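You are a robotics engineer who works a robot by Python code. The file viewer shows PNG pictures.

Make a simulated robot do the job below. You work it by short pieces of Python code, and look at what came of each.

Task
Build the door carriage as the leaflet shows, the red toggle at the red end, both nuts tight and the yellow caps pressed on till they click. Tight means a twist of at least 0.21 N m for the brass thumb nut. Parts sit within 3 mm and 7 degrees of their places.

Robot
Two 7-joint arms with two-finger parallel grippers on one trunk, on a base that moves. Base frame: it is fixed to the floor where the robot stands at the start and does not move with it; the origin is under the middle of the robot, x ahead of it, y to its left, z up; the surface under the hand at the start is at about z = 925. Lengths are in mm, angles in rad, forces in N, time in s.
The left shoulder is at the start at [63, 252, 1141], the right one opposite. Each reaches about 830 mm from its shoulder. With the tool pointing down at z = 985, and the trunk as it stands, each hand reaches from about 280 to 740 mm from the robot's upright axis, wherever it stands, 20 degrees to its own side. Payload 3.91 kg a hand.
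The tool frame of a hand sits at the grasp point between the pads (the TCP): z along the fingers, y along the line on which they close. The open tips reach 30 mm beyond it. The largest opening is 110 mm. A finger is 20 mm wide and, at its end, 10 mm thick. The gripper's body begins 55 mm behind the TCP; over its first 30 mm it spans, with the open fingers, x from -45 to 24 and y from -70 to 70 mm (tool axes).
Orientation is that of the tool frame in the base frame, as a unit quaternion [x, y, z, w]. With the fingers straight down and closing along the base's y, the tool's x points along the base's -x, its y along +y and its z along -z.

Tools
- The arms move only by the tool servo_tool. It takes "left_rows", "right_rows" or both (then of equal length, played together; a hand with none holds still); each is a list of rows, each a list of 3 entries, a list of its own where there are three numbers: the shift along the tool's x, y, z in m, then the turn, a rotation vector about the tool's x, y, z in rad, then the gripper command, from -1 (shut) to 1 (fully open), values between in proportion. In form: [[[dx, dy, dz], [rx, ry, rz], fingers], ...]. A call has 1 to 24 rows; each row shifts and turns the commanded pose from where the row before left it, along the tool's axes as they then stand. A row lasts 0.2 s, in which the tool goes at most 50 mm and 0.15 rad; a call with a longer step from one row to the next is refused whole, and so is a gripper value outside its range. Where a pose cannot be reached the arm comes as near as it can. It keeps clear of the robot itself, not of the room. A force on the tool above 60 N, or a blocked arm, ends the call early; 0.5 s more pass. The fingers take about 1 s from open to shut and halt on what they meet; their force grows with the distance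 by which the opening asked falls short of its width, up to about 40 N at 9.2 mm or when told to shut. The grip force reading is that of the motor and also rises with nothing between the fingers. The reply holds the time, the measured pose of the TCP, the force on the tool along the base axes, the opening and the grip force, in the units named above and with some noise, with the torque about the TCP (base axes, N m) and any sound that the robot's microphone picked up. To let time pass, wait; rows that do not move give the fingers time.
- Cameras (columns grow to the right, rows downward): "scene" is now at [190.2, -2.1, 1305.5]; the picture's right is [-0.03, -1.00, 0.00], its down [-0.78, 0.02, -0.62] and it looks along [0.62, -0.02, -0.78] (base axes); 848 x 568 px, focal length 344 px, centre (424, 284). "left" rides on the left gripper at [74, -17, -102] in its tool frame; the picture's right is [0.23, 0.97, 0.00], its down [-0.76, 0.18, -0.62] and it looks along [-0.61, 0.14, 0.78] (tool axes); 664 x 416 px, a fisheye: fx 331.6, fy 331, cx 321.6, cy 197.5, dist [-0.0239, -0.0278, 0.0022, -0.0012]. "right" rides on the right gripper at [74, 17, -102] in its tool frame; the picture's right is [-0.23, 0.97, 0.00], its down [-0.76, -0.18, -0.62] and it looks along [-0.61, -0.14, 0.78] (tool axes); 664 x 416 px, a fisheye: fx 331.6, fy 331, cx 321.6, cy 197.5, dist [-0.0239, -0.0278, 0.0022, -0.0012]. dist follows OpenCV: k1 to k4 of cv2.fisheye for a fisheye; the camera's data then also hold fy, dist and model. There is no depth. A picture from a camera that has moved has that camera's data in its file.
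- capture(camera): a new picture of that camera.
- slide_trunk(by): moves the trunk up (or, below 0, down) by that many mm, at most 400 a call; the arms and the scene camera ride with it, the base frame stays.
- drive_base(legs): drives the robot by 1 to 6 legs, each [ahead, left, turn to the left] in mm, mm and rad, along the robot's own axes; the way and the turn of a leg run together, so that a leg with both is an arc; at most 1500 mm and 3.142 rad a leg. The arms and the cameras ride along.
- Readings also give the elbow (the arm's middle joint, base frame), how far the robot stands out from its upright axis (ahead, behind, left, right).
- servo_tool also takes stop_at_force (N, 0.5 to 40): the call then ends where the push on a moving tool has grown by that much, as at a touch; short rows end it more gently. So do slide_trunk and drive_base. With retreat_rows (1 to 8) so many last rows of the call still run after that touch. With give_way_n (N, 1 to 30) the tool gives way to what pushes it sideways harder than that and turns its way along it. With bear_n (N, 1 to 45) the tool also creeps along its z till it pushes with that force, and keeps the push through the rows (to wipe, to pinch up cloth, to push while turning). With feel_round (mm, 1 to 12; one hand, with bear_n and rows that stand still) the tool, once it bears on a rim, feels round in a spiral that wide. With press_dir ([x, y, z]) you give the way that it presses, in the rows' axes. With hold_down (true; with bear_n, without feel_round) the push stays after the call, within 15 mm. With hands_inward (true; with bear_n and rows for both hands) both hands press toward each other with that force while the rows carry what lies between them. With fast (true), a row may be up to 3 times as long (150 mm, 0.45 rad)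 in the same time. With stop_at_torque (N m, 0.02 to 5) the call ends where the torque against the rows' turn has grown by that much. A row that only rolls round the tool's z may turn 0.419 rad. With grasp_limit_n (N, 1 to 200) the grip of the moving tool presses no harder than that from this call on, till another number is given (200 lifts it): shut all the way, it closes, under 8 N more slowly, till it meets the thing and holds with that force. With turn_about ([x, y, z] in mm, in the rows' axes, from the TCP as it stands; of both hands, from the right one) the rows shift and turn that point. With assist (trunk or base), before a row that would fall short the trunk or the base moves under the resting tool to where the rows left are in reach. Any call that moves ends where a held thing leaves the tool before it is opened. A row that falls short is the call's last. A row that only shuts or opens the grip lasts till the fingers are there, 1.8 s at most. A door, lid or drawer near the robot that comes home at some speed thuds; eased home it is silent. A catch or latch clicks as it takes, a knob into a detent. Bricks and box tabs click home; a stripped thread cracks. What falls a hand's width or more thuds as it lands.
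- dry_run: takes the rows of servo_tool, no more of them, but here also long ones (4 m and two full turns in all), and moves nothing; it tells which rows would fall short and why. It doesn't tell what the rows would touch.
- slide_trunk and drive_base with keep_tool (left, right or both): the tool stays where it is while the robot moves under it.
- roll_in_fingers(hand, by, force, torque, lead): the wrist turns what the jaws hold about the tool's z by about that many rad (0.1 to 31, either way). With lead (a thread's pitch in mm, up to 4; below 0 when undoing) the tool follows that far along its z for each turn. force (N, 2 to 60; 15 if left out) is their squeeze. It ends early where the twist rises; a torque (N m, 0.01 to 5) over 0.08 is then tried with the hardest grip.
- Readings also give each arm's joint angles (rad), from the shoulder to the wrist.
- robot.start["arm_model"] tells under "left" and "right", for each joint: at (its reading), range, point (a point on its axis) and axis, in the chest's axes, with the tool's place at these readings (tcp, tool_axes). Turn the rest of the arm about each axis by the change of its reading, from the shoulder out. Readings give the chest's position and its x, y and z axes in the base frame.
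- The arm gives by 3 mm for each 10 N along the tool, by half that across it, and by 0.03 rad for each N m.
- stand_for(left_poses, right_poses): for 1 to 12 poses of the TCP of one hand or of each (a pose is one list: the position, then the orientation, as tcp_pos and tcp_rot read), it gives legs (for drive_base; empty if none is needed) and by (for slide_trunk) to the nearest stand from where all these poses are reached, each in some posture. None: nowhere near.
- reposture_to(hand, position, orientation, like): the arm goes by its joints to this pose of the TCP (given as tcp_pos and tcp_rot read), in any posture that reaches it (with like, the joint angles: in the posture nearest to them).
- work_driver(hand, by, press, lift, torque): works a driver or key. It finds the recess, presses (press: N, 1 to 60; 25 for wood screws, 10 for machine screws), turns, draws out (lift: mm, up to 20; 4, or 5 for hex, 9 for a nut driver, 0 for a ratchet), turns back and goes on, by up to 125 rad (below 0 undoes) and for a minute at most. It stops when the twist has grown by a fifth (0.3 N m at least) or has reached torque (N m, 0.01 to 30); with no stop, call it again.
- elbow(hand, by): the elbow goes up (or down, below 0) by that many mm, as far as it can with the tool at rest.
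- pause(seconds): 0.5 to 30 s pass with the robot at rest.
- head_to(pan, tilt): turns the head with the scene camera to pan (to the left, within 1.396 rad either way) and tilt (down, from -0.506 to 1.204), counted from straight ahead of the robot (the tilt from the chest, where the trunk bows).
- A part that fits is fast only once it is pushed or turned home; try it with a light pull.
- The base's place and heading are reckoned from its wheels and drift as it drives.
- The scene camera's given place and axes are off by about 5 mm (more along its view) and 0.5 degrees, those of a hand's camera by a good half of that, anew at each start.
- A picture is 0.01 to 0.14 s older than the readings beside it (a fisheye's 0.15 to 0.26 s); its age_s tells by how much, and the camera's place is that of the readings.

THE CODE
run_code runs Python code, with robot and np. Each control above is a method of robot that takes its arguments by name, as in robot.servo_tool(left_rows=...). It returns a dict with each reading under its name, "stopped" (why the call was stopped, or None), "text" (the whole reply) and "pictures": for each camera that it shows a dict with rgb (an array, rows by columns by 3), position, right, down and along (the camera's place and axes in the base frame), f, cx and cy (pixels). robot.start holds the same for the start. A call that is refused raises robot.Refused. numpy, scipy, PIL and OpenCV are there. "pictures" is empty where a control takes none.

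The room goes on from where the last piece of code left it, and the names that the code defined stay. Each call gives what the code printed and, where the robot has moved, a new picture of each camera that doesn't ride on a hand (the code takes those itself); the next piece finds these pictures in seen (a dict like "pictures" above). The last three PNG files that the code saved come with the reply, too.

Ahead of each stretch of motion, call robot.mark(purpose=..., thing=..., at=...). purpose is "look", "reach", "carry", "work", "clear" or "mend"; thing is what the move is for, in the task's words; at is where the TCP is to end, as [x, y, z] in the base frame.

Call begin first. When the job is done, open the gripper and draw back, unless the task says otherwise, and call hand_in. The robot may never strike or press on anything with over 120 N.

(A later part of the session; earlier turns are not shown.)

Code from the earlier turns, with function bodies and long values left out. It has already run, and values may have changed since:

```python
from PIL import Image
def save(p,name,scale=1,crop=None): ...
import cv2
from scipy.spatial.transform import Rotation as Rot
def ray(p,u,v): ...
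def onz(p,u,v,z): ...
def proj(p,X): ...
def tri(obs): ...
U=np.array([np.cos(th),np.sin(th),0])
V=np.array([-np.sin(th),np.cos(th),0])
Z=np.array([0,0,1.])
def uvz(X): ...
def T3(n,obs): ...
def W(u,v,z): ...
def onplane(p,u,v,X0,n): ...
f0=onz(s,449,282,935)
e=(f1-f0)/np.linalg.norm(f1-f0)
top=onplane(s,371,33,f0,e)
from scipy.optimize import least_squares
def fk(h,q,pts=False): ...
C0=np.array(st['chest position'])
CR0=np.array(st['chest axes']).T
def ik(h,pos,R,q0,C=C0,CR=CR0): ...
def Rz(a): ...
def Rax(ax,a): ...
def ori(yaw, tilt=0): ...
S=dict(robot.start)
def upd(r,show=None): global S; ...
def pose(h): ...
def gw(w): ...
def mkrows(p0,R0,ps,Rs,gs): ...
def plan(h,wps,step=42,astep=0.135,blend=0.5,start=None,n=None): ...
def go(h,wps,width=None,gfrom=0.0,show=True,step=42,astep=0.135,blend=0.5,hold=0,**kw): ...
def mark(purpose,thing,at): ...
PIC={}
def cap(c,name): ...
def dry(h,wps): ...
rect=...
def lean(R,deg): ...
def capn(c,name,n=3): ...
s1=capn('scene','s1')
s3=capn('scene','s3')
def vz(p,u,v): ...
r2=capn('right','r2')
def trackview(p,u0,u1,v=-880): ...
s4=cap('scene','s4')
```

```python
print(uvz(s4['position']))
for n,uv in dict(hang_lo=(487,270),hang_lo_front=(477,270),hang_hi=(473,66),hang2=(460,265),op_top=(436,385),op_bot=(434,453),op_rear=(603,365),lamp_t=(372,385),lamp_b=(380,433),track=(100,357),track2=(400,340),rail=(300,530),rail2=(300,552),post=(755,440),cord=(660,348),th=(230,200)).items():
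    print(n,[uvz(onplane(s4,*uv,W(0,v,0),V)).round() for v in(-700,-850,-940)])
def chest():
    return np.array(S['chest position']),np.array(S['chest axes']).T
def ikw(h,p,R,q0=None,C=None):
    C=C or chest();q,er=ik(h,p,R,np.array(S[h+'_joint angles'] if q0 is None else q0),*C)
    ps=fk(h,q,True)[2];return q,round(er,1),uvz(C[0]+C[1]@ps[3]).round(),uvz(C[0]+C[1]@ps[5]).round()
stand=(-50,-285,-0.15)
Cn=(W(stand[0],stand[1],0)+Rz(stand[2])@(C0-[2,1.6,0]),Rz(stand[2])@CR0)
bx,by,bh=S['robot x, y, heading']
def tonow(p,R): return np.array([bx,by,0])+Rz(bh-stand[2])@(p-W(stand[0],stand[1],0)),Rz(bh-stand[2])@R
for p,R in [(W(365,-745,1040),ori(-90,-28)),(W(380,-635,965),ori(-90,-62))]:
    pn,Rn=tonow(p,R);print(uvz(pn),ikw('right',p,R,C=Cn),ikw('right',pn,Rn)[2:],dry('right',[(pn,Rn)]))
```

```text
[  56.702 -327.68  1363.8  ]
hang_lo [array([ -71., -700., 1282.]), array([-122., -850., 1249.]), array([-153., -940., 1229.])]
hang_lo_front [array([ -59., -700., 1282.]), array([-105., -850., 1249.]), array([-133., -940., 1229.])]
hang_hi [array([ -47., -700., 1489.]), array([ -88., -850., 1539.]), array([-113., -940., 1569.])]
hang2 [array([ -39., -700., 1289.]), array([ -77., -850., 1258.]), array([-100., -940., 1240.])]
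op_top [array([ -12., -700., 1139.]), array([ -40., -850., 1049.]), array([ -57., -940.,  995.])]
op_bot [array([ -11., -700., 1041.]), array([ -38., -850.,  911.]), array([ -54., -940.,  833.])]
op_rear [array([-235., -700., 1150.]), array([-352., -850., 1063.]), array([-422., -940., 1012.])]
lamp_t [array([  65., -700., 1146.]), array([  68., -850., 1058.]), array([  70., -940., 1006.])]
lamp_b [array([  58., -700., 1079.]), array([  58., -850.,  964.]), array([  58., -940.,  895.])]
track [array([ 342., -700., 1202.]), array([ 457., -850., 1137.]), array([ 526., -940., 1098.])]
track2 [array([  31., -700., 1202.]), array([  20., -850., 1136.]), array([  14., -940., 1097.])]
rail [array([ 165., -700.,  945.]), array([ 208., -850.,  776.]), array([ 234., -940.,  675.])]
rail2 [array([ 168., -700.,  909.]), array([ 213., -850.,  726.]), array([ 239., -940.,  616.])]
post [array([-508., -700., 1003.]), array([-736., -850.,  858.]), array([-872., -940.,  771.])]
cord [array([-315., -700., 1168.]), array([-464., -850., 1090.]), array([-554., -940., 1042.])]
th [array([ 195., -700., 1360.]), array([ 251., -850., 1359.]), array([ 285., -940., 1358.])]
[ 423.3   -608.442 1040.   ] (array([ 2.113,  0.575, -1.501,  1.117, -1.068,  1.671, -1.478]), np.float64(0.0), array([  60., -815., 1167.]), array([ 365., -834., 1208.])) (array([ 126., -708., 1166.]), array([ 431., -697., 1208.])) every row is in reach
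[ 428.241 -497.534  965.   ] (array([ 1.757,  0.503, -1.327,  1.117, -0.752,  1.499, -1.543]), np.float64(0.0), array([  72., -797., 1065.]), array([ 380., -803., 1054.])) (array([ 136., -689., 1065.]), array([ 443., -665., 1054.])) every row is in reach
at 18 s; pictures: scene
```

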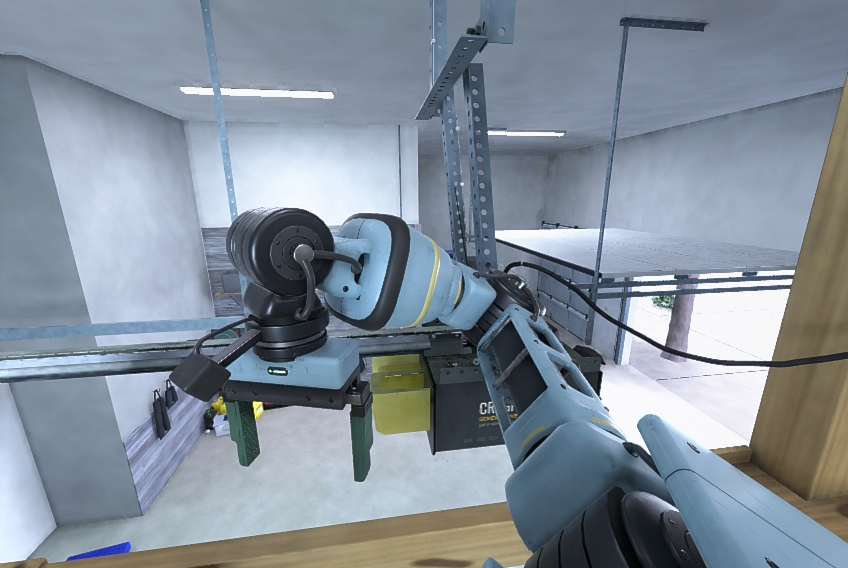

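```python
stand=(-50,-280,-0.15)
pn,Rn=tonow(W(375,-745,1050),ori(-90,-22))
mark('reach','base of the door carriage',pn)
go('right',[(pn,Rn)],width=45)
print(uvz(S['right_elbow']),S['right_joint angles'])
r3=capn('right','r3');save(r3,'r.png',2)
```

```text
right uvz [ 432.158 -613.57  1050.1  ] F [-0.62  0.34  0.4 ] M [-0.011 -0.028  0.01 ] w 45.0 g 0.0
  t 20.0 stopped None ["right joints allow a turn about the tool's z of: [4.712, -1.571]", 'stops so far: 1']
  rows 9 err [-1.555 -1.058  0.1  ] [ 0.24  -0.006 -0.278]
[ 136.314 -698.389 1180.8  ] [2.175, 0.557, -1.552, 1.112, -1.115, 1.674, -1.466]
at 20 s; pictures: scene, r.png
```

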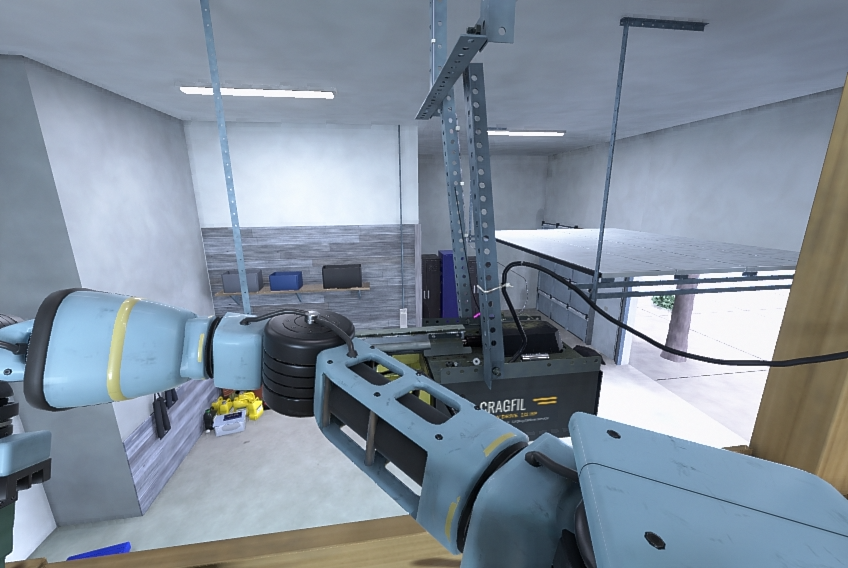

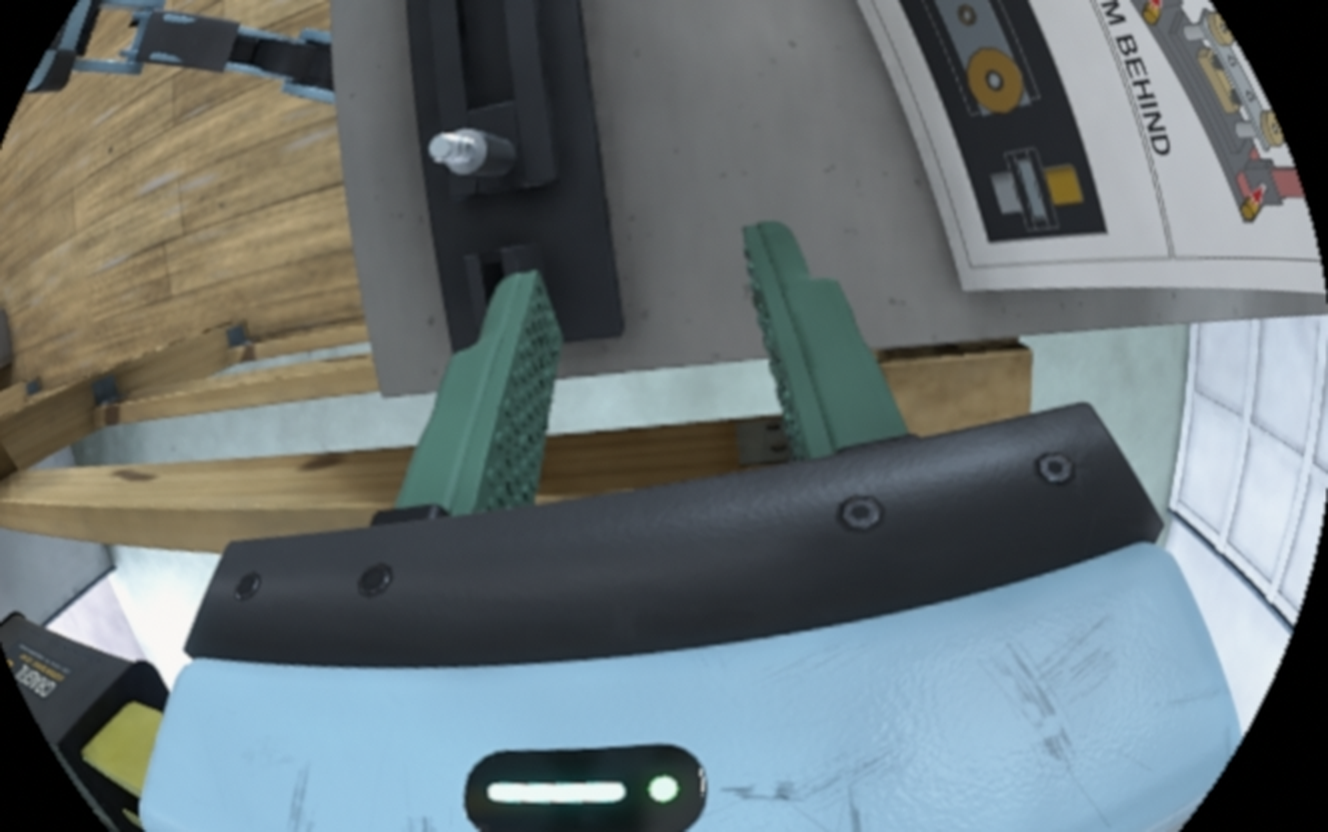

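```python
s5=cap('scene','s5')
def leg_to(u,v,hd):
    bx,by,bh=S['robot x, y, heading'];d=Rz(-(bh+hd)/2)@(W(u,v,0)-[bx,by,0]);return [float(d[0]),float(d[1]),float(hd-bh)]
mark('reach','brass block',S['left_tcp_pos'])
r=upd(robot.drive_base(legs=[leg_to(*stand)],keep_tool='left'),['left','right']);print(r['text'])
s6=cap('scene','s6');save(s6,'a.png')
if not r['stopped']:
    upd(robot.head_to(pan=0.42,tilt=0.9))
    s7=capn('scene','s7');l5=capn('left','l5');r4=capn('right','r4');save(l5,'l.png',2);save(r4,'r.png',2)
```

```text
left uvz [ 434.778   90.009 1074.7  ] F [0.715 0.479 0.   ] M [-0.026 -0.012 -0.01 ] w 60.3 g 0.0
right uvz [ 376.965 -743.453 1049.2  ] F [ 0.163 -0.702  0.4  ] M [-0.015  0.016 -0.01 ] w 45.0 g 0.1
  t 22.7 stopped None ['stops so far: 1']
time_s: 22.7
left_tcp_pos: [375.2, 237.4, 1074.7]
left_tcp_rot: [0.569, 0.822, -0.003, 0.002]
left_force: [0.5, 0.7, 0.0]
left_moment: [-0.02, -0.02, -0.01]
left_width: 60.3
left_grip_force: 0.0
left_joint angles: [2.241, 1.939, -1.302, 2.077, 1.747, -2.011, -0.901]
left_elbow: [105.9, 291.9, 1127.6]
right_tcp_pos: [614.7, -563.0, 1049.2]
right_tcp_rot: [0.558, 0.807, 0.109, -0.158]
right_force: [0.4, -0.6, 0.4]
right_moment: [-0.02, 0.01, -0.01]
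right_width: 45.0
right_grip_force: 0.1
right_joint angles: [2.178, 0.557, -1.567, 1.112, -1.108, 1.665, -1.47]
right_elbow: [348.9, -727.2, 1183.2]
trunk travel left (down, up): [-404.0, 110.0]
robot x, y, heading: [54.4, -277.3, -0.146]
stands out: [689.0, 289.0, 638.0, 469.0]
chest position: [95.6, -284.2, 1149.4]
chest axes: [[0.8868, -0.1266, -0.4445], [0.1413, 0.99, 0.0], [0.4401, -0.0629, 0.8958]]
head pan, tilt: [-1.3, 0.25]
stops so far: 1
at 25 s; pictures: scene, a.png, l.png, r.png
```

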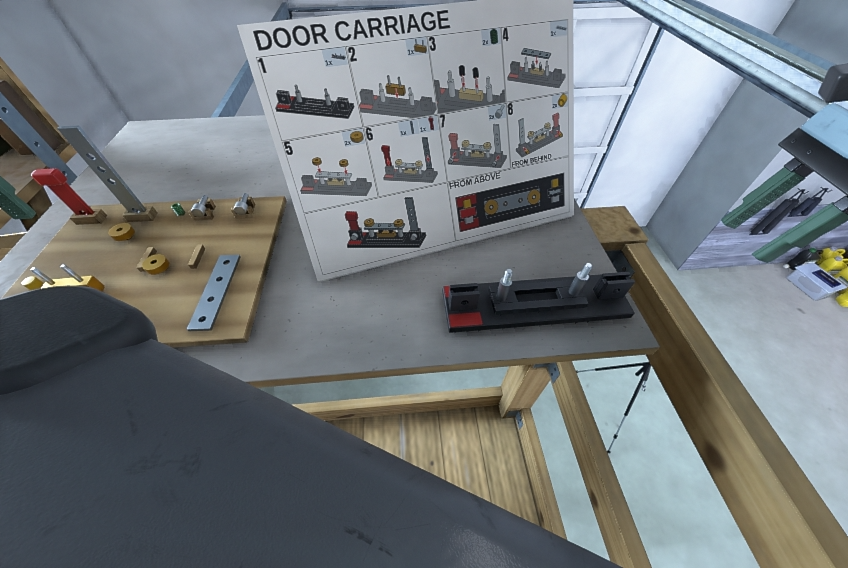

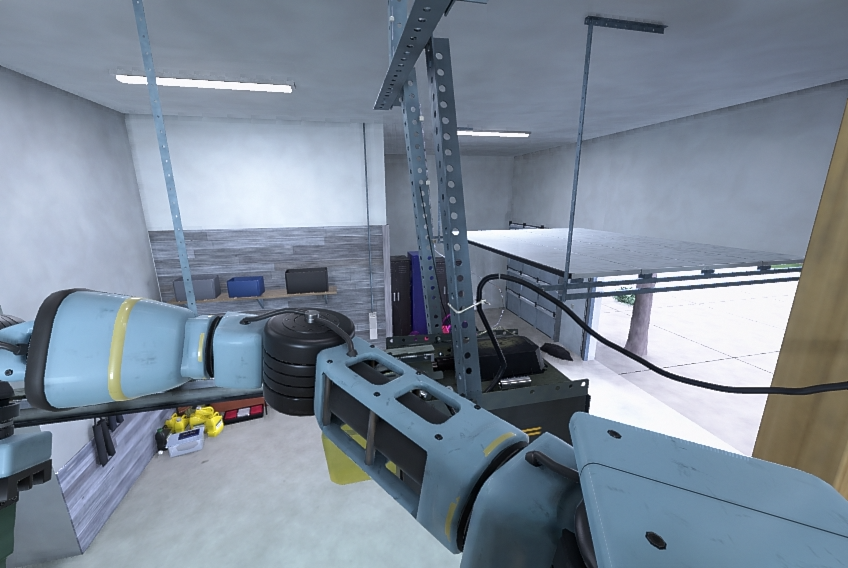

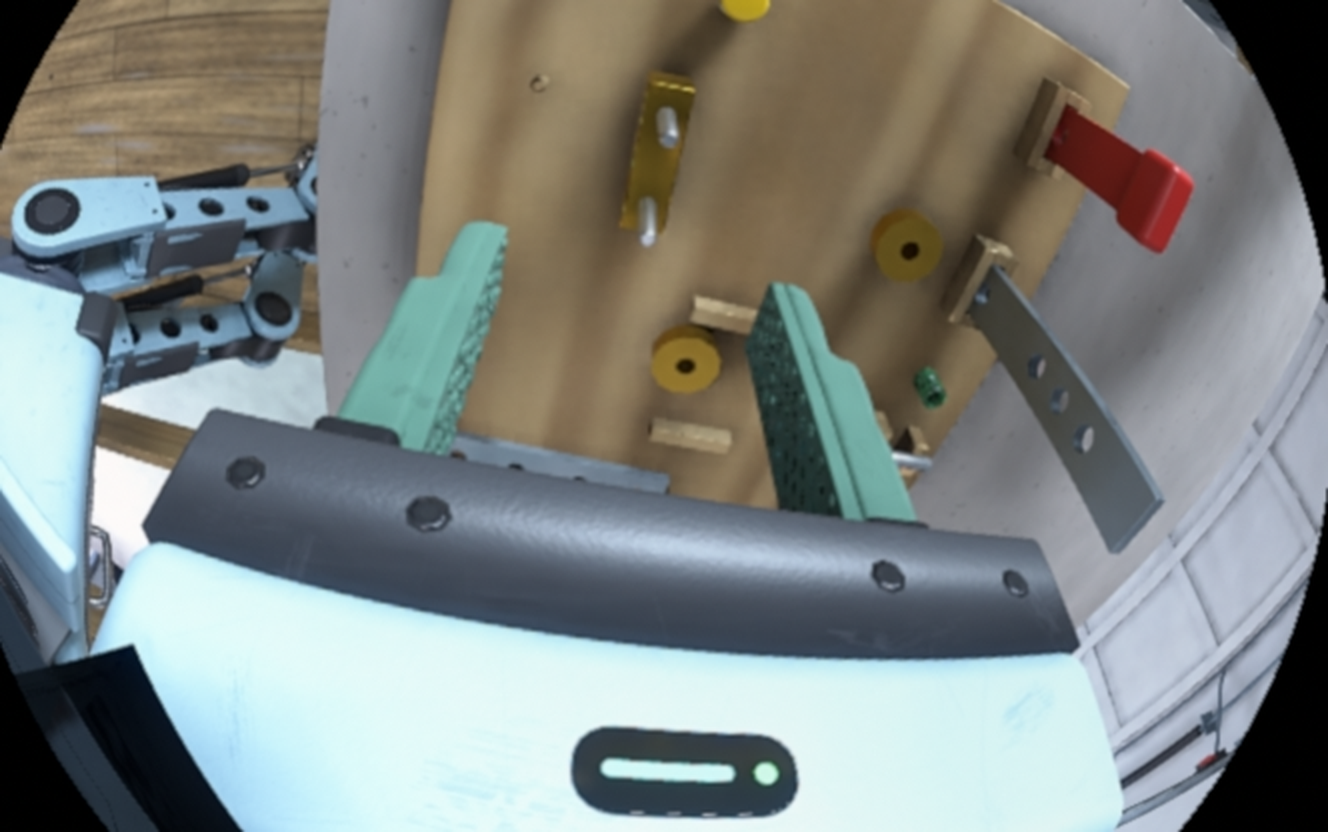

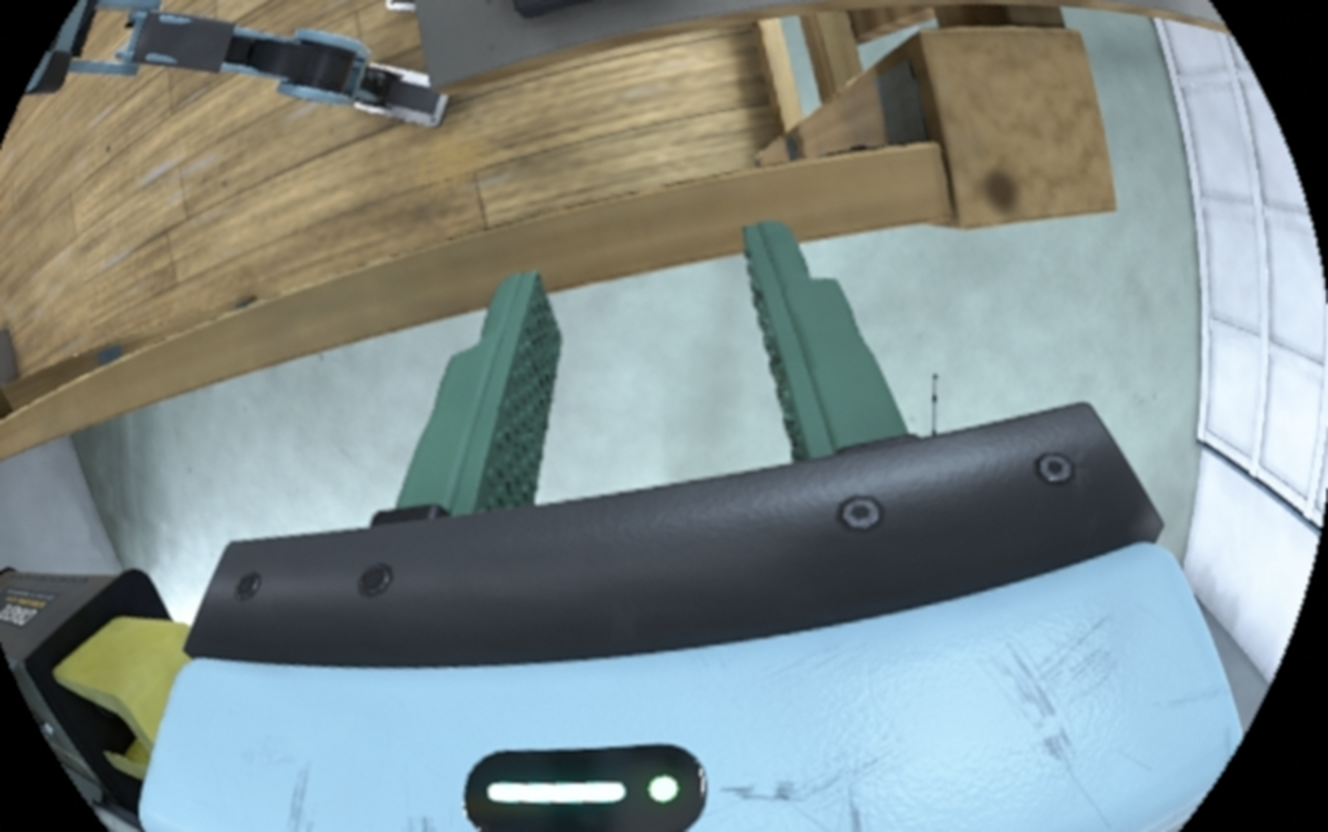

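```python
def topview(p,u,v,z,hu,hv,k):
    # picture: up = +u, left = +v ; pixel (i,j) -> u+hu-j/k, v+hv-i/k
    return rect(p,W(u+hu,v+hv,z),-V,-U,2*hv,2*hu,k)
def label(im,t):
    im=np.ascontiguousarray(im);cv2.putText(im,t,(3,14),0,0.5,(255,0,255),1);return im
def montage(ims,nc,name):
    h=max(i.shape[0] for i in ims);w=max(i.shape[1] for i in ims);nr=-(-len(ims)//nc)
    M=np.zeros((nr*h,nc*w,3),np.uint8)
    for k,i in enumerate(ims): M[k//nc*h:k//nc*h+i.shape[0],k%nc*w:k%nc*w+i.shape[1]]=i
    Image.fromarray(M).save(name)
montage([label(topview(PIC[k],480,30,951,150,190,1.2),k) for k in('s1','s2','s3','s7','l1','l2','l3','l5','r0')],3,'a.png')
montage([label(topview(PIC[k],380,-510,940,70,150,2.2),k) for k in('s1','s2','s3','s7','l2','r0','r1','r3')],2,'b.png')
```

```text
at 25 s; pictures: a.png, b.png
```

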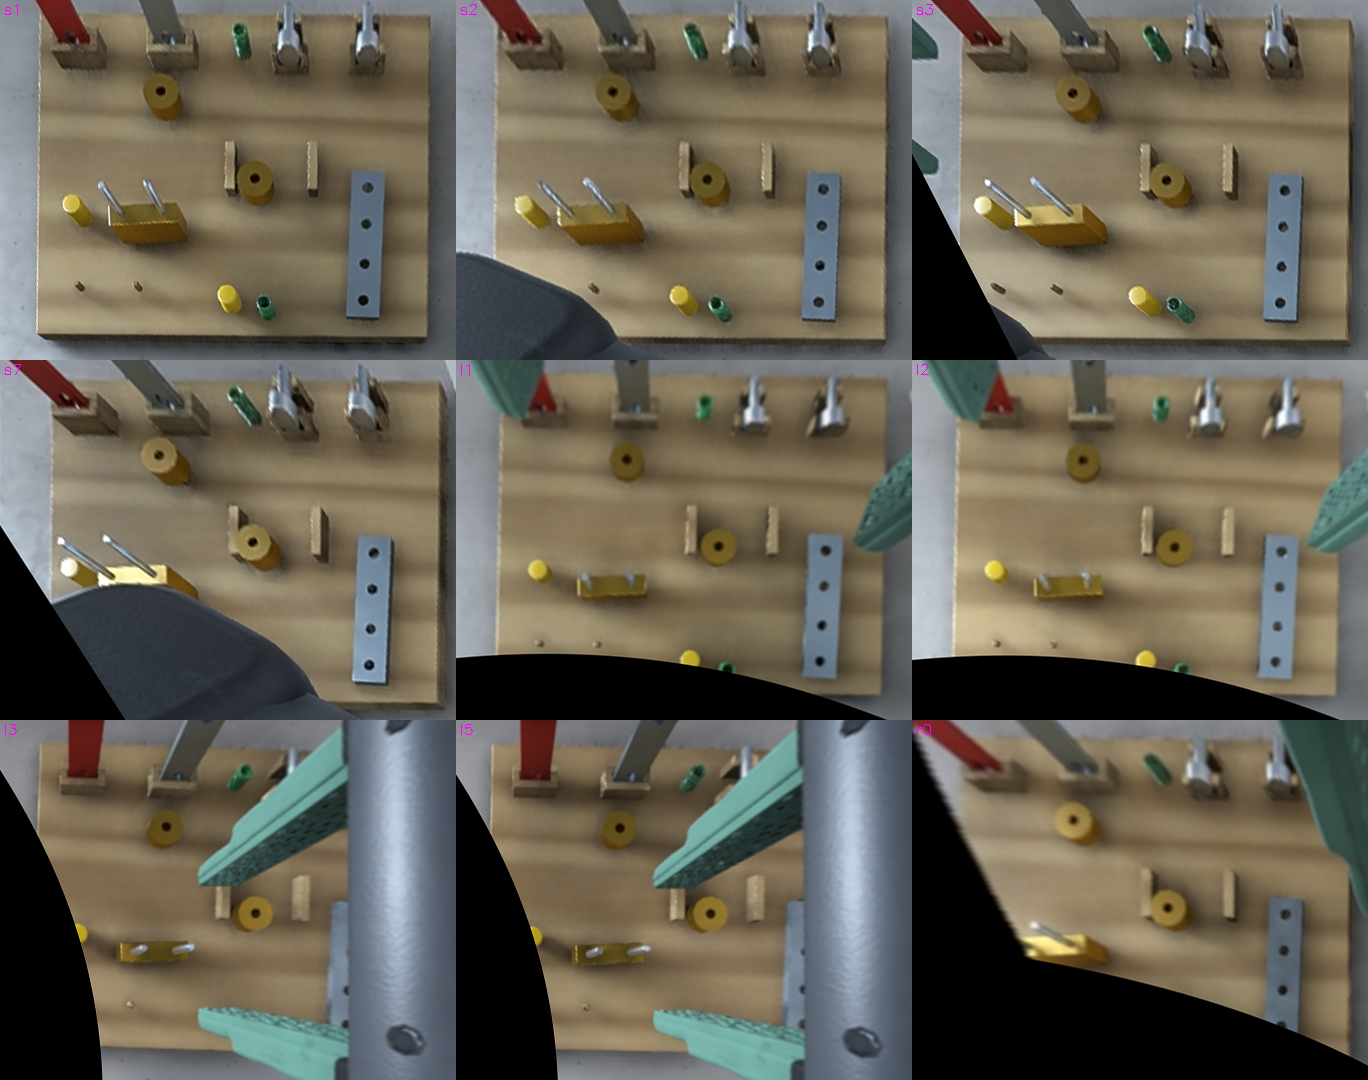

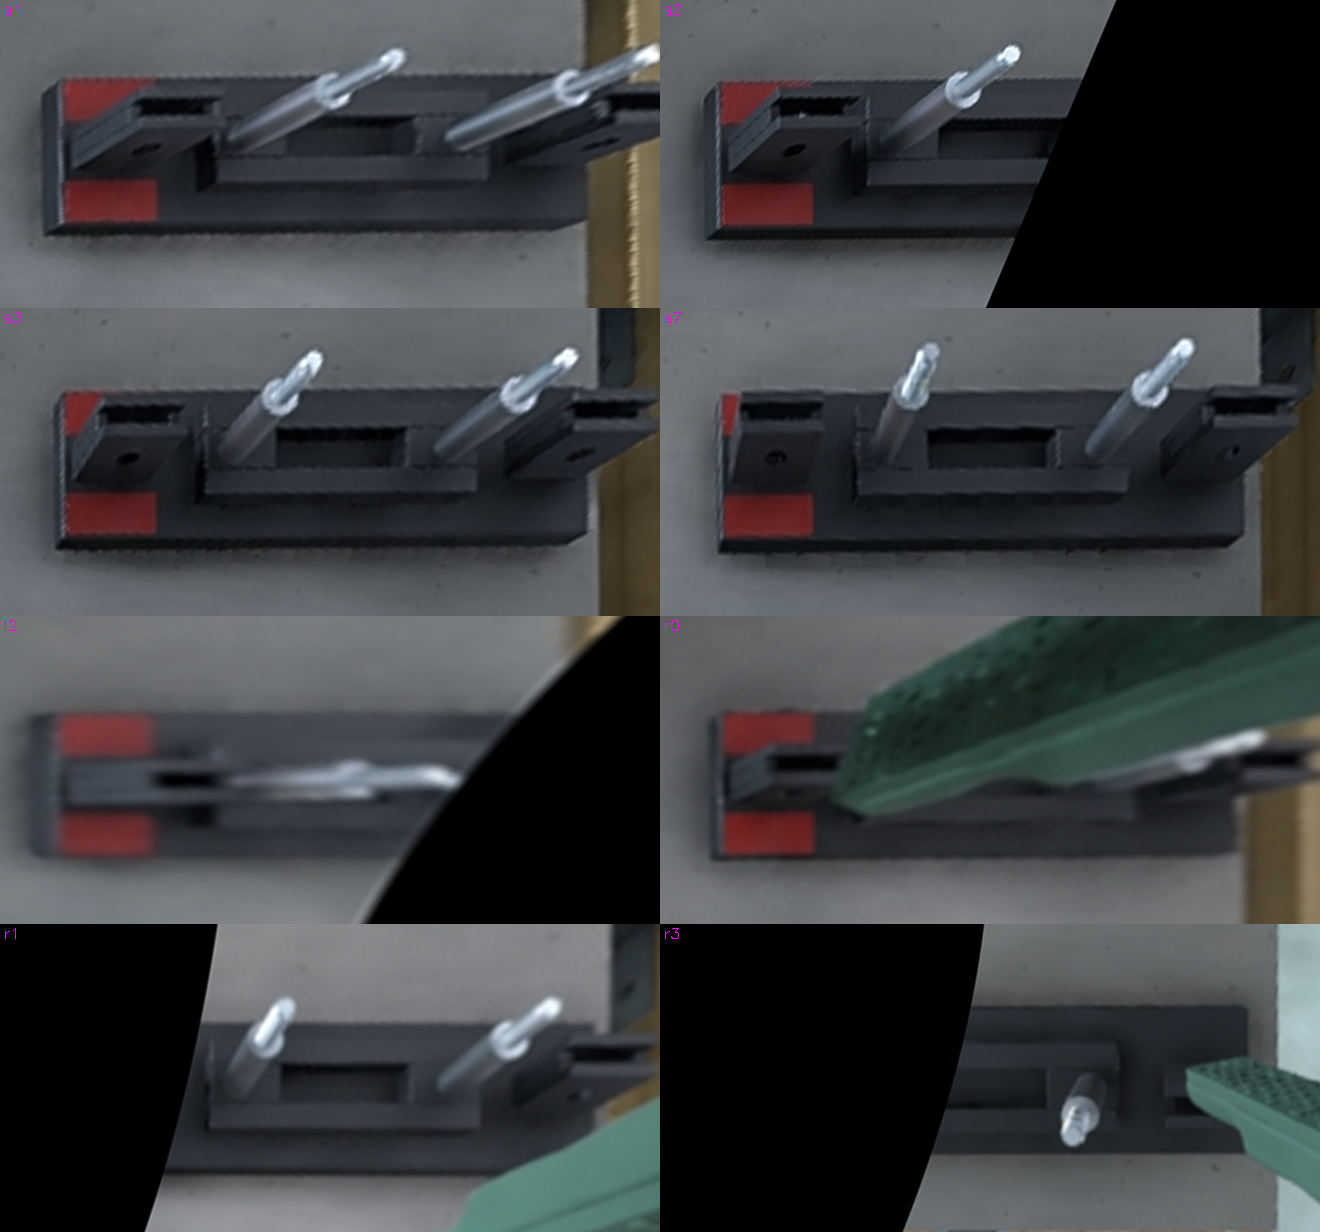

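```python
from scipy.ndimage import map_coordinates,gaussian_filter
OBS={}   # (pic,landmark)->(u,v,sigma)
STAND={'s1':0,'l1':0,'r0':0,'r1':0,'s2':1,'l2':1,'l3':1,'s3':2,'l4':2,'r3':2}
def samp(p,uv):
    if 'f32' not in p or p.get('fid')!=id(p['rgb']): p['f32']=p['rgb'].astype(np.float32);p['fid']=id(p['rgb'])
    sh=uv.shape[:-1];m=uv.reshape(-1,sh[-1],2).astype(np.float32)
    return np.stack([map_coordinates(p['f32'][...,c],[m[...,1],m[...,0]],order=1,mode='nearest') for c in range(3)],-1).reshape(sh+(3,))
def darkblob(p,X,r=6):
    X=np.array(X,float)
    for it in range(4):
        x=uvz(X);k=4;im=topview(p,x[0],x[1],x[2],r,r,k).astype(float).sum(2)
        jj,ii=np.mgrid[:im.shape[0],:im.shape[1]];du=r-jj/k;dv=r-ii/k;rad=np.hypot(du,dv)
        bg=np.median(im[(rad>r*.8)&(rad<r)]);w=np.clip((bg*.9-im)/(bg*.25),0,1)*(rad<r)
        X=X+W((w*du).sum()/w.sum(),(w*dv).sum()/w.sum(),0)
    return proj(p,X)[0]
names=('s1','s2','s3','s7','l1','l2','l3','l5','r0')
pk={'nA':[(161,91),(613,92),(1072,93),(158,455),(626,460),(1082,460),(166,827),(620,828),(1072,820)],
'nB':[(255,179),(707,180),(1166,181),(252,542),(719,547),(1174,548),(256,913),(711,914),(1168,908)],
'h1':[(368,187.5),(823.5,189),(1284,190),(373,552),(826,551),(1281,551),None,None,(1286,914)],
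'h2':[(366.5,224),(822,226),(1283,226),(372,589),(824,586),(1279,587),None,None,(1284,951)],
'h3':[(364.5,264),(820,266),(1281,267),(370,629),(822,626),(1277,626),None,None,(1282,991)],
'h4':[(363,300),(818.5,302),(1280,303),(369,665),(820,661),(1275,662),None,None,None]}
def fromA(x,y): return W(630-(y%360)/1.2,220-(x%456)/1.2,951)
for lm,L in pk.items():
    for n,xy in zip(names,L):
        if xy: OBS[n,lm]=(*darkblob(PIC[n],fromA(*xy)),0.25)
for lm in('nA','nB'): OBS['l4',lm]=(*darkblob(PIC['l4'],fromA(*pk[lm][7])),0.25)
def redc(p):
    im=topview(p,356,-410,940,17,30,4).astype(float);w=im[...,0]-(im[...,1]+im[...,2])/2;w=np.clip(w/np.percentile(w,80),0,1);w=np.clip((w-.3)/.4,0,1)
    jj,ii=np.mgrid[:w.shape[0],:w.shape[1]];return proj(p,W(356+17-(w*jj).sum()/w.sum()/4,-410+30-(w*ii).sum()/w.sum()/4,940))[0]
for n in('s1','s2','s3','s7','l2','r0'): OBS[n,'red']=(*redc(PIC[n]),0.3)
def fromB(x,y): return W(450-(y%308)/2.2,-360-(x%660)/2.2,940)
for n,lm,xy in [('s1','shL',(332,91)),('s2','shL',(963,91)),('s3','shL',(281,398)),('s7','shL',(913,394)),('r1','shL',(267,1043)),('s1','shR',(571,88)),('s3','shR',(519,395)),('s7','shR',(1151,391)),('r1','shR',(511,1042)),('r3','shR',(1081,1113)),
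  ('s1','stL',(394,56)),('s2','stL',(1010,53)),('s3','stL',(314,358)),('s7','stL',(932,351)),('r1','stL',(286,1007)),('s3','stR',(568,355)),('s7','stR',(1186,346)),('r1','stR',(551,1006)),('r3','stR',(1073,1134)),
  ('s1','pkFL',(217,183)),('s2','pkFL',(868,184)),('s3','pkFL',(206,494)),('s7','pkFL',(859,494)),('r1','pkFL',(211,1128)),('s1','pkFR',(488,179)),('s3','pkFR',(477,491)),('s7','pkFR',(1128,491)),('r1','pkFR',(480,1127)),('r3','pkFR',(1117,1134))]:
    OBS[n,lm]=(*proj(PIC[n],fromB(*xy))[0],0.7)
ldown=(f0-top)/np.linalg.norm(f0-top)
montage([label(rect(PIC[k],top,e,ldown,440,310,1.1),k) for k in('s1','s2','s3','s7','l1','l2','r0','r1','r3')],3,'a.png')
```

```text
at 25 s; pictures: a.png
```

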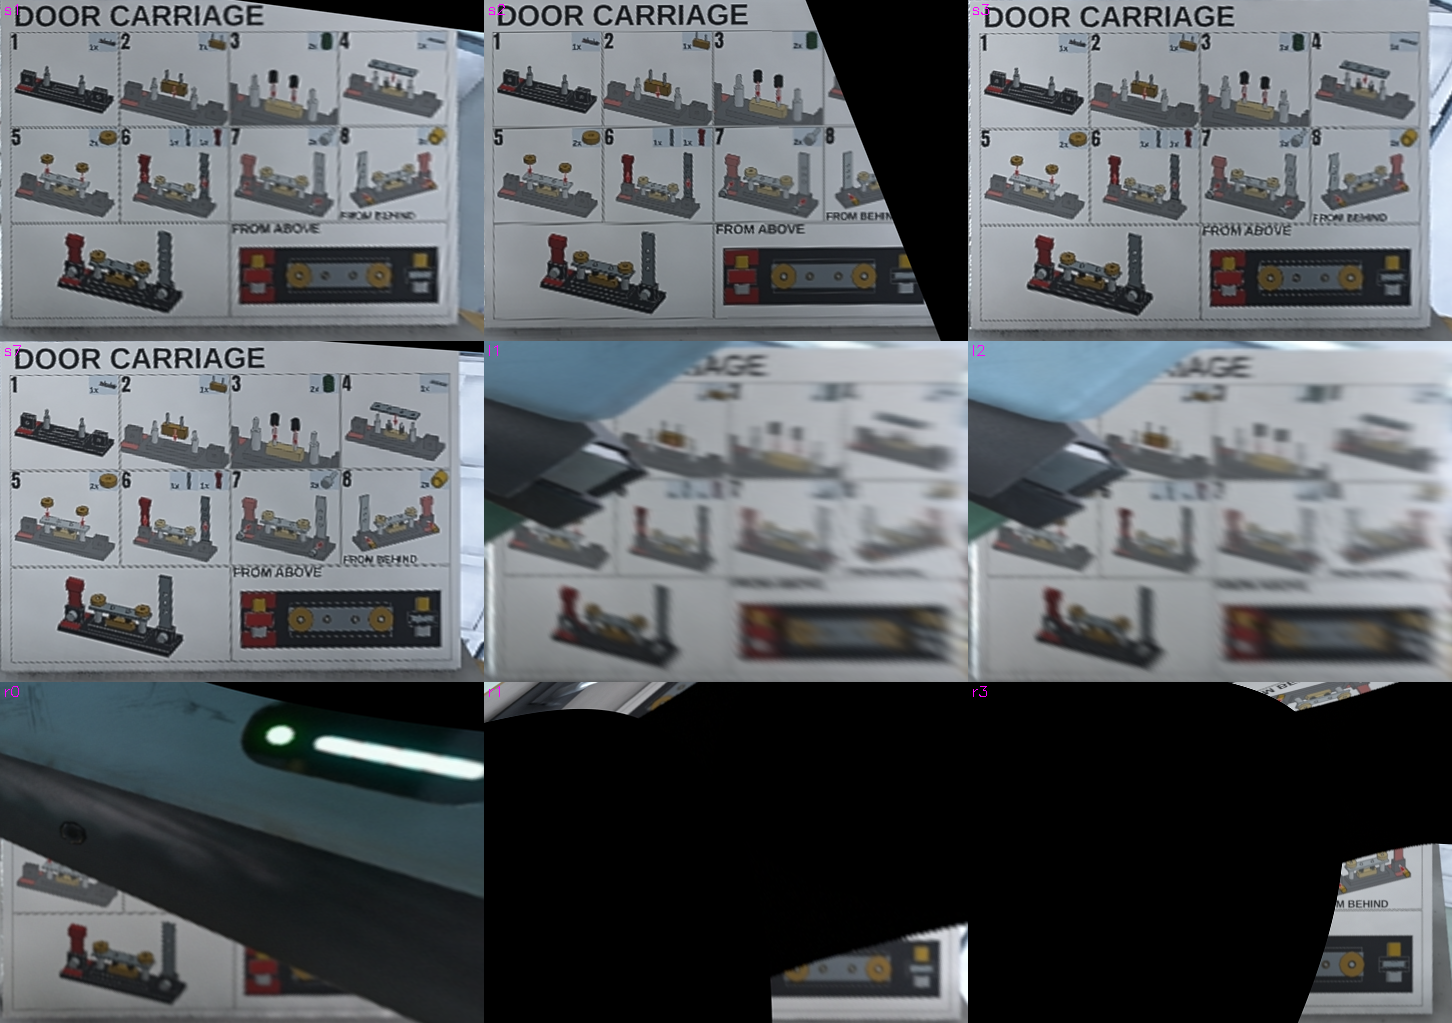

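```python
LEAF={'Lf1':(72,258),'Lf2':(160,288),'Lf3':(252,275),'Lf4':(382,278),'Lf5':(424,278),'Lf6':(62,190),'Lf7':(160,185),'Lf8':(270,190),'Lf9':(415,190),'Lf10':(62,95),'Lf11':(175,92),'Lf12':(285,90),'Lf13':(398,85),'Lf14':(225,20),'Lf15':(305,275),'Lf16':(120,275)}
def LX(a,b): return top+e*a+ldown*b
def ncc(im,t):
    R=cv2.matchTemplate(im,t,cv2.TM_CCOEFF_NORMED);j,i=np.unravel_index(R.argmax(),R.shape)
    if not(0<j<R.shape[0]-1 and 0<i<R.shape[1]-1): return 0,0,-1
    f=lambda a,b,c:(a-c)/(2*(a-2*b+c))
    return i+f(*R[j,i-1:i+2]),j+f(*R[j-1:j+2,i]),R[j,i]
def leafobs(n,thr=0.85,p=None,sr=14):
    p=p or PIC[n];out=[]
    for lm,(a,b) in LEAF.items():
        a/=1.1;b/=1.1;h=18;k=2
        g=lambda im:cv2.GaussianBlur(im.astype(np.float32),(0,0),2.5)
        t=g(rect(PIC['s3'],LX(a-h,b-h),e,ldown,2*h,2*h,k));raw=rect(p,LX(a-h-sr,b-h-sr),e,ldown,2*(h+sr),2*(h+sr),k)
        i,j,c=ncc(g(raw),t)
        if c>thr and raw[int(j):int(j)+2*h*k,int(i):int(i)+2*h*k].sum(2).min()>8:
            OBS[n,lm]=(*proj(p,LX(a-sr+i/k,b-sr+j/k))[0],0.3);out.append((lm,round(float(c),2)))
    return out
for n in('s1','s2','s3','s7','l1','l2','r0','r1','r3'): print(n,leafobs(n))
CAL={c:np.zeros(6) for c in('scene','left','right')};ODO={k:np.zeros(3) for k in range(3)};NOI={};LM={}
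def corr(n,cal=None,odo=None,noi=None):
    p=PIC[n];cal=(cal or CAL)[p['cam']];A=np.stack([p['right'],p['down'],p['along']],1)
    o=p['position']+A@cal[:3];A=A@Rot.from_rotvec(cal[3:]).as_matrix()
    z=(NOI if noi is None else noi).get(n)
    if z is not None: o=o+z[:3];A=Rot.from_rotvec(z[3:]).as_matrix()@A
    if n in STAND:
        d=(odo or ODO)[STAND[n]];R=Rz(d[2]);o=R@o+[d[0],d[1],0];A=R@A
    return dict(p,position=o,right=A[:,0],down=A[:,1],along=A[:,2])
from scipy.sparse import lil_matrix
EXTRA=[]
def bundle(sp=0.25,sr=0.001,verbose=True):
    pics=sorted({k[0] for k in OBS});lms=sorted({k[1] for k in OBS if sum(1 for q in OBS if q[1]==k[1])>1})
    for lm in lms:
        if lm not in LM: LM[lm]=tri([(corr(n),*OBS[n,l][:2]) for n,l in OBS if l==lm])[0]
    cams=list(CAL);sts=list(ODO)
    x0=np.concatenate([CAL[c] for c in cams]+[ODO[k] for k in sts]+[NOI.get(n,np.zeros(6)) for n in pics]+[LM[l] for l in lms])
    sc=np.concatenate([[4,4,6,.009,.009,.009],[2.5,2.5,3.5,.005,.005,.005],[2.5,2.5,3.5,.005,.005,.005]]+[[4,4,.008]]*len(sts)+[[sp]*3+[sr]*3]*len(pics))
    by={n:[l for l in lms if (n,l) in OBS] for n in pics};ob={n:np.array([OBS[n,l] for l in by[n]]) for n in pics}
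    def un(x):
        cal={c:x[6*i:6*i+6] for i,c in enumerate(cams)};o=18
        odo={k:x[o+3*i:o+3*i+3] for i,k in enumerate(sts)};o+=3*len(sts)
        noi={n:x[o+6*i:o+6*i+6] for i,n in enumerate(pics)};o+=6*len(pics)
        return cal,odo,noi,{l:x[o+3*i:o+3*i+3] for i,l in enumerate(lms)}
    def f(x):
        cal,odo,noi,lm=un(x);res=[x[:len(sc)]/sc]
        for n in pics:
            if by[n]:
                r=((proj(corr(n,cal,odo,noi),[lm[l] for l in by[n]])-ob[n][:,:2])/ob[n][:,2:]).ravel()
                res.append(np.sign(r)*np.sqrt(8*(np.sqrt(1+r*r/4)-1)))
        for g in EXTRA: res.append(np.atleast_1d(g(cal,lm)))
        return np.concatenate(res)
    r=least_squares(f,x0,x_scale=np.r_[sc,np.ones(3*len(lms))],max_nfev=12)
    cal,odo,noi,lm=un(r.x);CAL.update(cal);ODO.update(odo);NOI.update(noi);LM.update(lm)
    sd=un(np.sqrt(np.diag(np.linalg.pinv(r.jac.T@r.jac))))
    for c in cams: print(c,CAL[c][:3],np.degrees(CAL[c][3:]),'+-',sd[0][c][:3])
    if verbose:
        print(ODO)
        for n in pics:
            if by[n]:
                d=np.linalg.norm(proj(corr(n),[lm[l] for l in by[n]])-ob[n][:,:2],axis=1);print(n,len(d),'rms %.2f'%np.sqrt((d**2).mean()),'worst',by[n][d.argmax()],'%.2f'%d.max(),NOI[n][:3].round(2),(NOI[n][3:]*1000).round(1))
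        for l in lms:
            if not l.startswith(('Lf','t_')): print(l,uvz(LM[l]).round(1),sd[3][l].round(1))
import time;t0=time.time();bundle();print(time.time()-t0)
```

```text
s1 [('Lf1', 0.99), ('Lf2', 0.99), ('Lf3', 1.0), ('Lf4', 0.99), ('Lf5', 0.98), ('Lf6', 0.99), ('Lf7', 0.99), ('Lf8', 0.99), ('Lf9', 0.99), ('Lf10', 1.0), ('Lf11', 0.99), ('Lf12', 0.99), ('Lf13', 0.99), ('Lf15', 0.99), ('Lf16', 0.99)]
s2 [('Lf1', 1.0), ('Lf2', 0.99), ('Lf3', 1.0), ('Lf4', 1.0), ('Lf6', 0.99), ('Lf7', 0.99), ('Lf8', 0.99), ('Lf10', 1.0), ('Lf11', 1.0), ('Lf12', 0.99), ('Lf14', 0.99), ('Lf15', 0.99), ('Lf16', 0.99)]
s3 [('Lf1', 1.0), ('Lf2', 1.0), ('Lf3', 1.0), ('Lf4', 1.0), ('Lf5', 0.99), ('Lf6', 1.0), ('Lf7', 1.0), ('Lf8', 1.0), ('Lf9', 1.0), ('Lf10', 1.0), ('Lf11', 1.0), ('Lf12', 1.0), ('Lf13', 1.0), ('Lf14', 0.99), ('Lf15', 1.0), ('Lf16', 1.0)]
s7 [('Lf1', 1.0), ('Lf2', 0.99), ('Lf3', 1.0), ('Lf4', 0.99), ('Lf5', 0.98), ('Lf6', 0.99), ('Lf7', 0.99), ('Lf8', 0.99), ('Lf9', 1.0), ('Lf10', 1.0), ('Lf11', 1.0), ('Lf12', 0.99), ('Lf13', 0.99), ('Lf14', 0.99), ('Lf15', 0.99), ('Lf16', 0.99)]
l1 [('Lf1', 0.97), ('Lf2', 0.93), ('Lf3', 0.93), ('Lf7', 0.95), ('Lf8', 0.92), ('Lf11', 0.94), ('Lf16', 0.96)]
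l2 [('Lf1', 0.97), ('Lf2', 0.93), ('Lf3', 0.93), ('Lf7', 0.95), ('Lf11', 0.95), ('Lf16', 0.96)]
r0 [('Lf1', 0.99), ('Lf2', 0.99), ('Lf3', 0.94), ('Lf16', 0.99)]
r1 [('Lf4', 0.98), ('Lf5', 0.98)]
r3 [('Lf4', 0.99), ('Lf5', 0.98), ('Lf9', 0.99)]
scene [ 2.715  3.996 -6.562] [0.121 0.09  0.244] +- [0.656 1.274 1.419]
left [ 3.425  2.826 -8.789] [-0.109  0.232 -0.145] +- [0.873 1.329 1.6  ]
right [-1.649  3.641 -3.709] [ 0.037 -0.038 -0.083] +- [0.736 1.219 1.481]
{0: array([-0.982,  1.592,  0.001]), 1: array([-1.245,  1.606,  0.001]), 2: array([-1.234, -0.387,  0.001])}
l1 13 rms 0.10 worst Lf7 0.17 [-0.1  -0.04 -0.1 ] [ 0.2  0.9 -0.4]
l2 13 rms 0.10 worst Lf11 0.20 [0.05 0.08 0.12] [-0.1 -0.7  0.5]
l3 2 rms 0.57 worst nB 0.77 [ 0.11 -0.15  0.14] [-1.1 -0.6  0.4]
l4 2 rms 0.18 worst nB 0.24 [-0.21  0.01 -0.15] [ 0.4  1.  -0.4]
l5 2 rms 0.14 worst nA 0.18 [0.1  0.1  0.04] [ 0.4 -0.5  0.1]
r0 10 rms 0.28 worst Lf3 0.56 [ 0.1  -0.    0.04] [-0.1 -0.7 -2.1]
r1 8 rms 0.60 worst Lf4 0.94 [0.13 0.37 0.04] [ 1.5 -0.4  2.8]
r3 6 rms 0.31 worst shR 0.61 [-0.06 -0.29 -0.14] [-1.   0.4 -0.4]
s1 27 rms 0.14 worst pkFL 0.40 [-0.12 -0.32 -0.07] [-1.3  0.5 -2.1]
s2 23 rms 0.12 worst pkFL 0.39 [-0.16  0.07 -0.04] [-0.6  0.8  0.3]
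s3 29 rms 0.11 worst pkFL 0.23 [0.26 0.27 0.01] [ 1.  -1.   1.3]
s7 29 rms 0.19 worst shR 0.53 [-0.09 -0.11  0.11] [ 0.4 -0.2  0.6]
h1 [474.4 -86.4 944.2] [0.5 0.6 1.7]
h2 [443.4 -85.  944. ] [0.5 0.6 1.7]
h3 [409.3 -83.4 943.7] [0.5 0.6 1.7]
h4 [378.3 -82.  943.5] [0.5 0.6 1.7]
nA [547.3  86.2 954.5] [0.6 0.6 1.7]
nB [474.3   8.2 954. ] [0.5 0.6 1.7]
pkFL [ 354.2 -450.6  949.5] [1.2 0.8 2.1]
pkFR [ 354.2 -570.1  950.8] [1.  0.8 1.6]
red [ 351.2 -412.4  939.5] [0.7 0.7 1.8]
shL [ 373.9 -463.1  981.8] [1.3 0.8 2.1]
shR [ 374.2 -558.8  982.7] [0.9 0.8 1.6]
stL [ 374.8 -462.5 1001.9] [1.3 0.8 2. ]
stR [ 374.6 -558.4 1003.2] [0.9 0.8 1.6]
1.5424206256866455
at 25 s; pictures: none, as the robot has not moved
```

```python
def tpose(p,h=None):
    h=h or p['cam'];return np.array(p['S'][h+'_tcp_pos'],float),Rot.from_quat(p['S'][h+'_tcp_rot']).as_matrix()
def zoom(p,c,hw,k,curves=(),hh=None,gain=1.0,gam=1.0,ticks=True):
    hh=hh or hw;x0=int(round(c[0]-hw));y0=int(round(c[1]-hh))
    M=np.array([[1/k,0,x0],[0,1/k,y0]]);im=cv2.warpAffine(p['rgb'],M,(int(2*hw*k),int(2*hh*k)),flags=cv2.INTER_CUBIC|cv2.WARP_INVERSE_MAP)
    im=np.clip(255*(im/255.)**gam*gain,0,255).astype(np.uint8)
    for X,col in curves:
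        q=(proj(p,X)-[x0,y0])*k
        if len(q)==1: cv2.drawMarker(im,tuple(int(round(a)) for a in q[0]),col,0,10,1)
        else: cv2.polylines(im,[np.round(q*16).astype(np.int32)],False,col,1,cv2.LINE_AA,4)
    if ticks:
        stp=10 if k>=4 else 20
        for x in range(-(-x0//stp)*stp,x0+2*hw,stp): cv2.line(im,(int((x-x0)*k),0),(int((x-x0)*k),6),(255,0,255));cv2.putText(im,str(x),(int((x-x0)*k)-10,17),0,0.35,(255,0,255))
        for y in range(-(-y0//stp)*stp,y0+2*hh,stp): cv2.line(im,(0,int((y-y0)*k)),(6,int((y-y0)*k)),(255,0,255));cv2.putText(im,str(y),(8,int((y-y0)*k)+4),0,0.35,(255,0,255))
    return im
def pad(p,sg,h=None):
    h=h or p['cam'];t,R=tpose(p,h);w=p['S'][h+'_width']/2*sg
    return t+np.array([[10,w,0],[10,w,30],[-10,w,30],[-10,w,0],[-10,w,30],[10,w,30],[10,w+10*sg,30],[10,w+10*sg,15]])@R.T
ims=[]
for n in('l1','l5','r1','r3'):
    p=PIC[n];t,R=tpose(p);print(n,R.T@(p['position']-t),R.T@p['along'],R.T@p['right'])
    for sg in(-1,1):
        X=pad(p,sg);ims.append(zoom(p,proj(p,X[1])[0]+[0,15],29,6,[(X,(255,0,0))],hh=40))
montage(ims,4,'a.png')
```

```text
l1 [  74.274  -18.404 -100.663] [-0.609  0.141  0.781] [ 0.225  0.974 -0.001]
l5 [ 73.033 -19.228 -99.341] [-0.606  0.141  0.782] [0.228 0.974 0.001]
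r1 [  74.725   17.513 -102.387] [-0.606 -0.141  0.783] [-0.225  0.974  0.001]
r3 [  74.469   16.17  -102.319] [-0.608 -0.141  0.781] [-0.226  0.974  0.   ]
at 25 s; pictures: a.png
```

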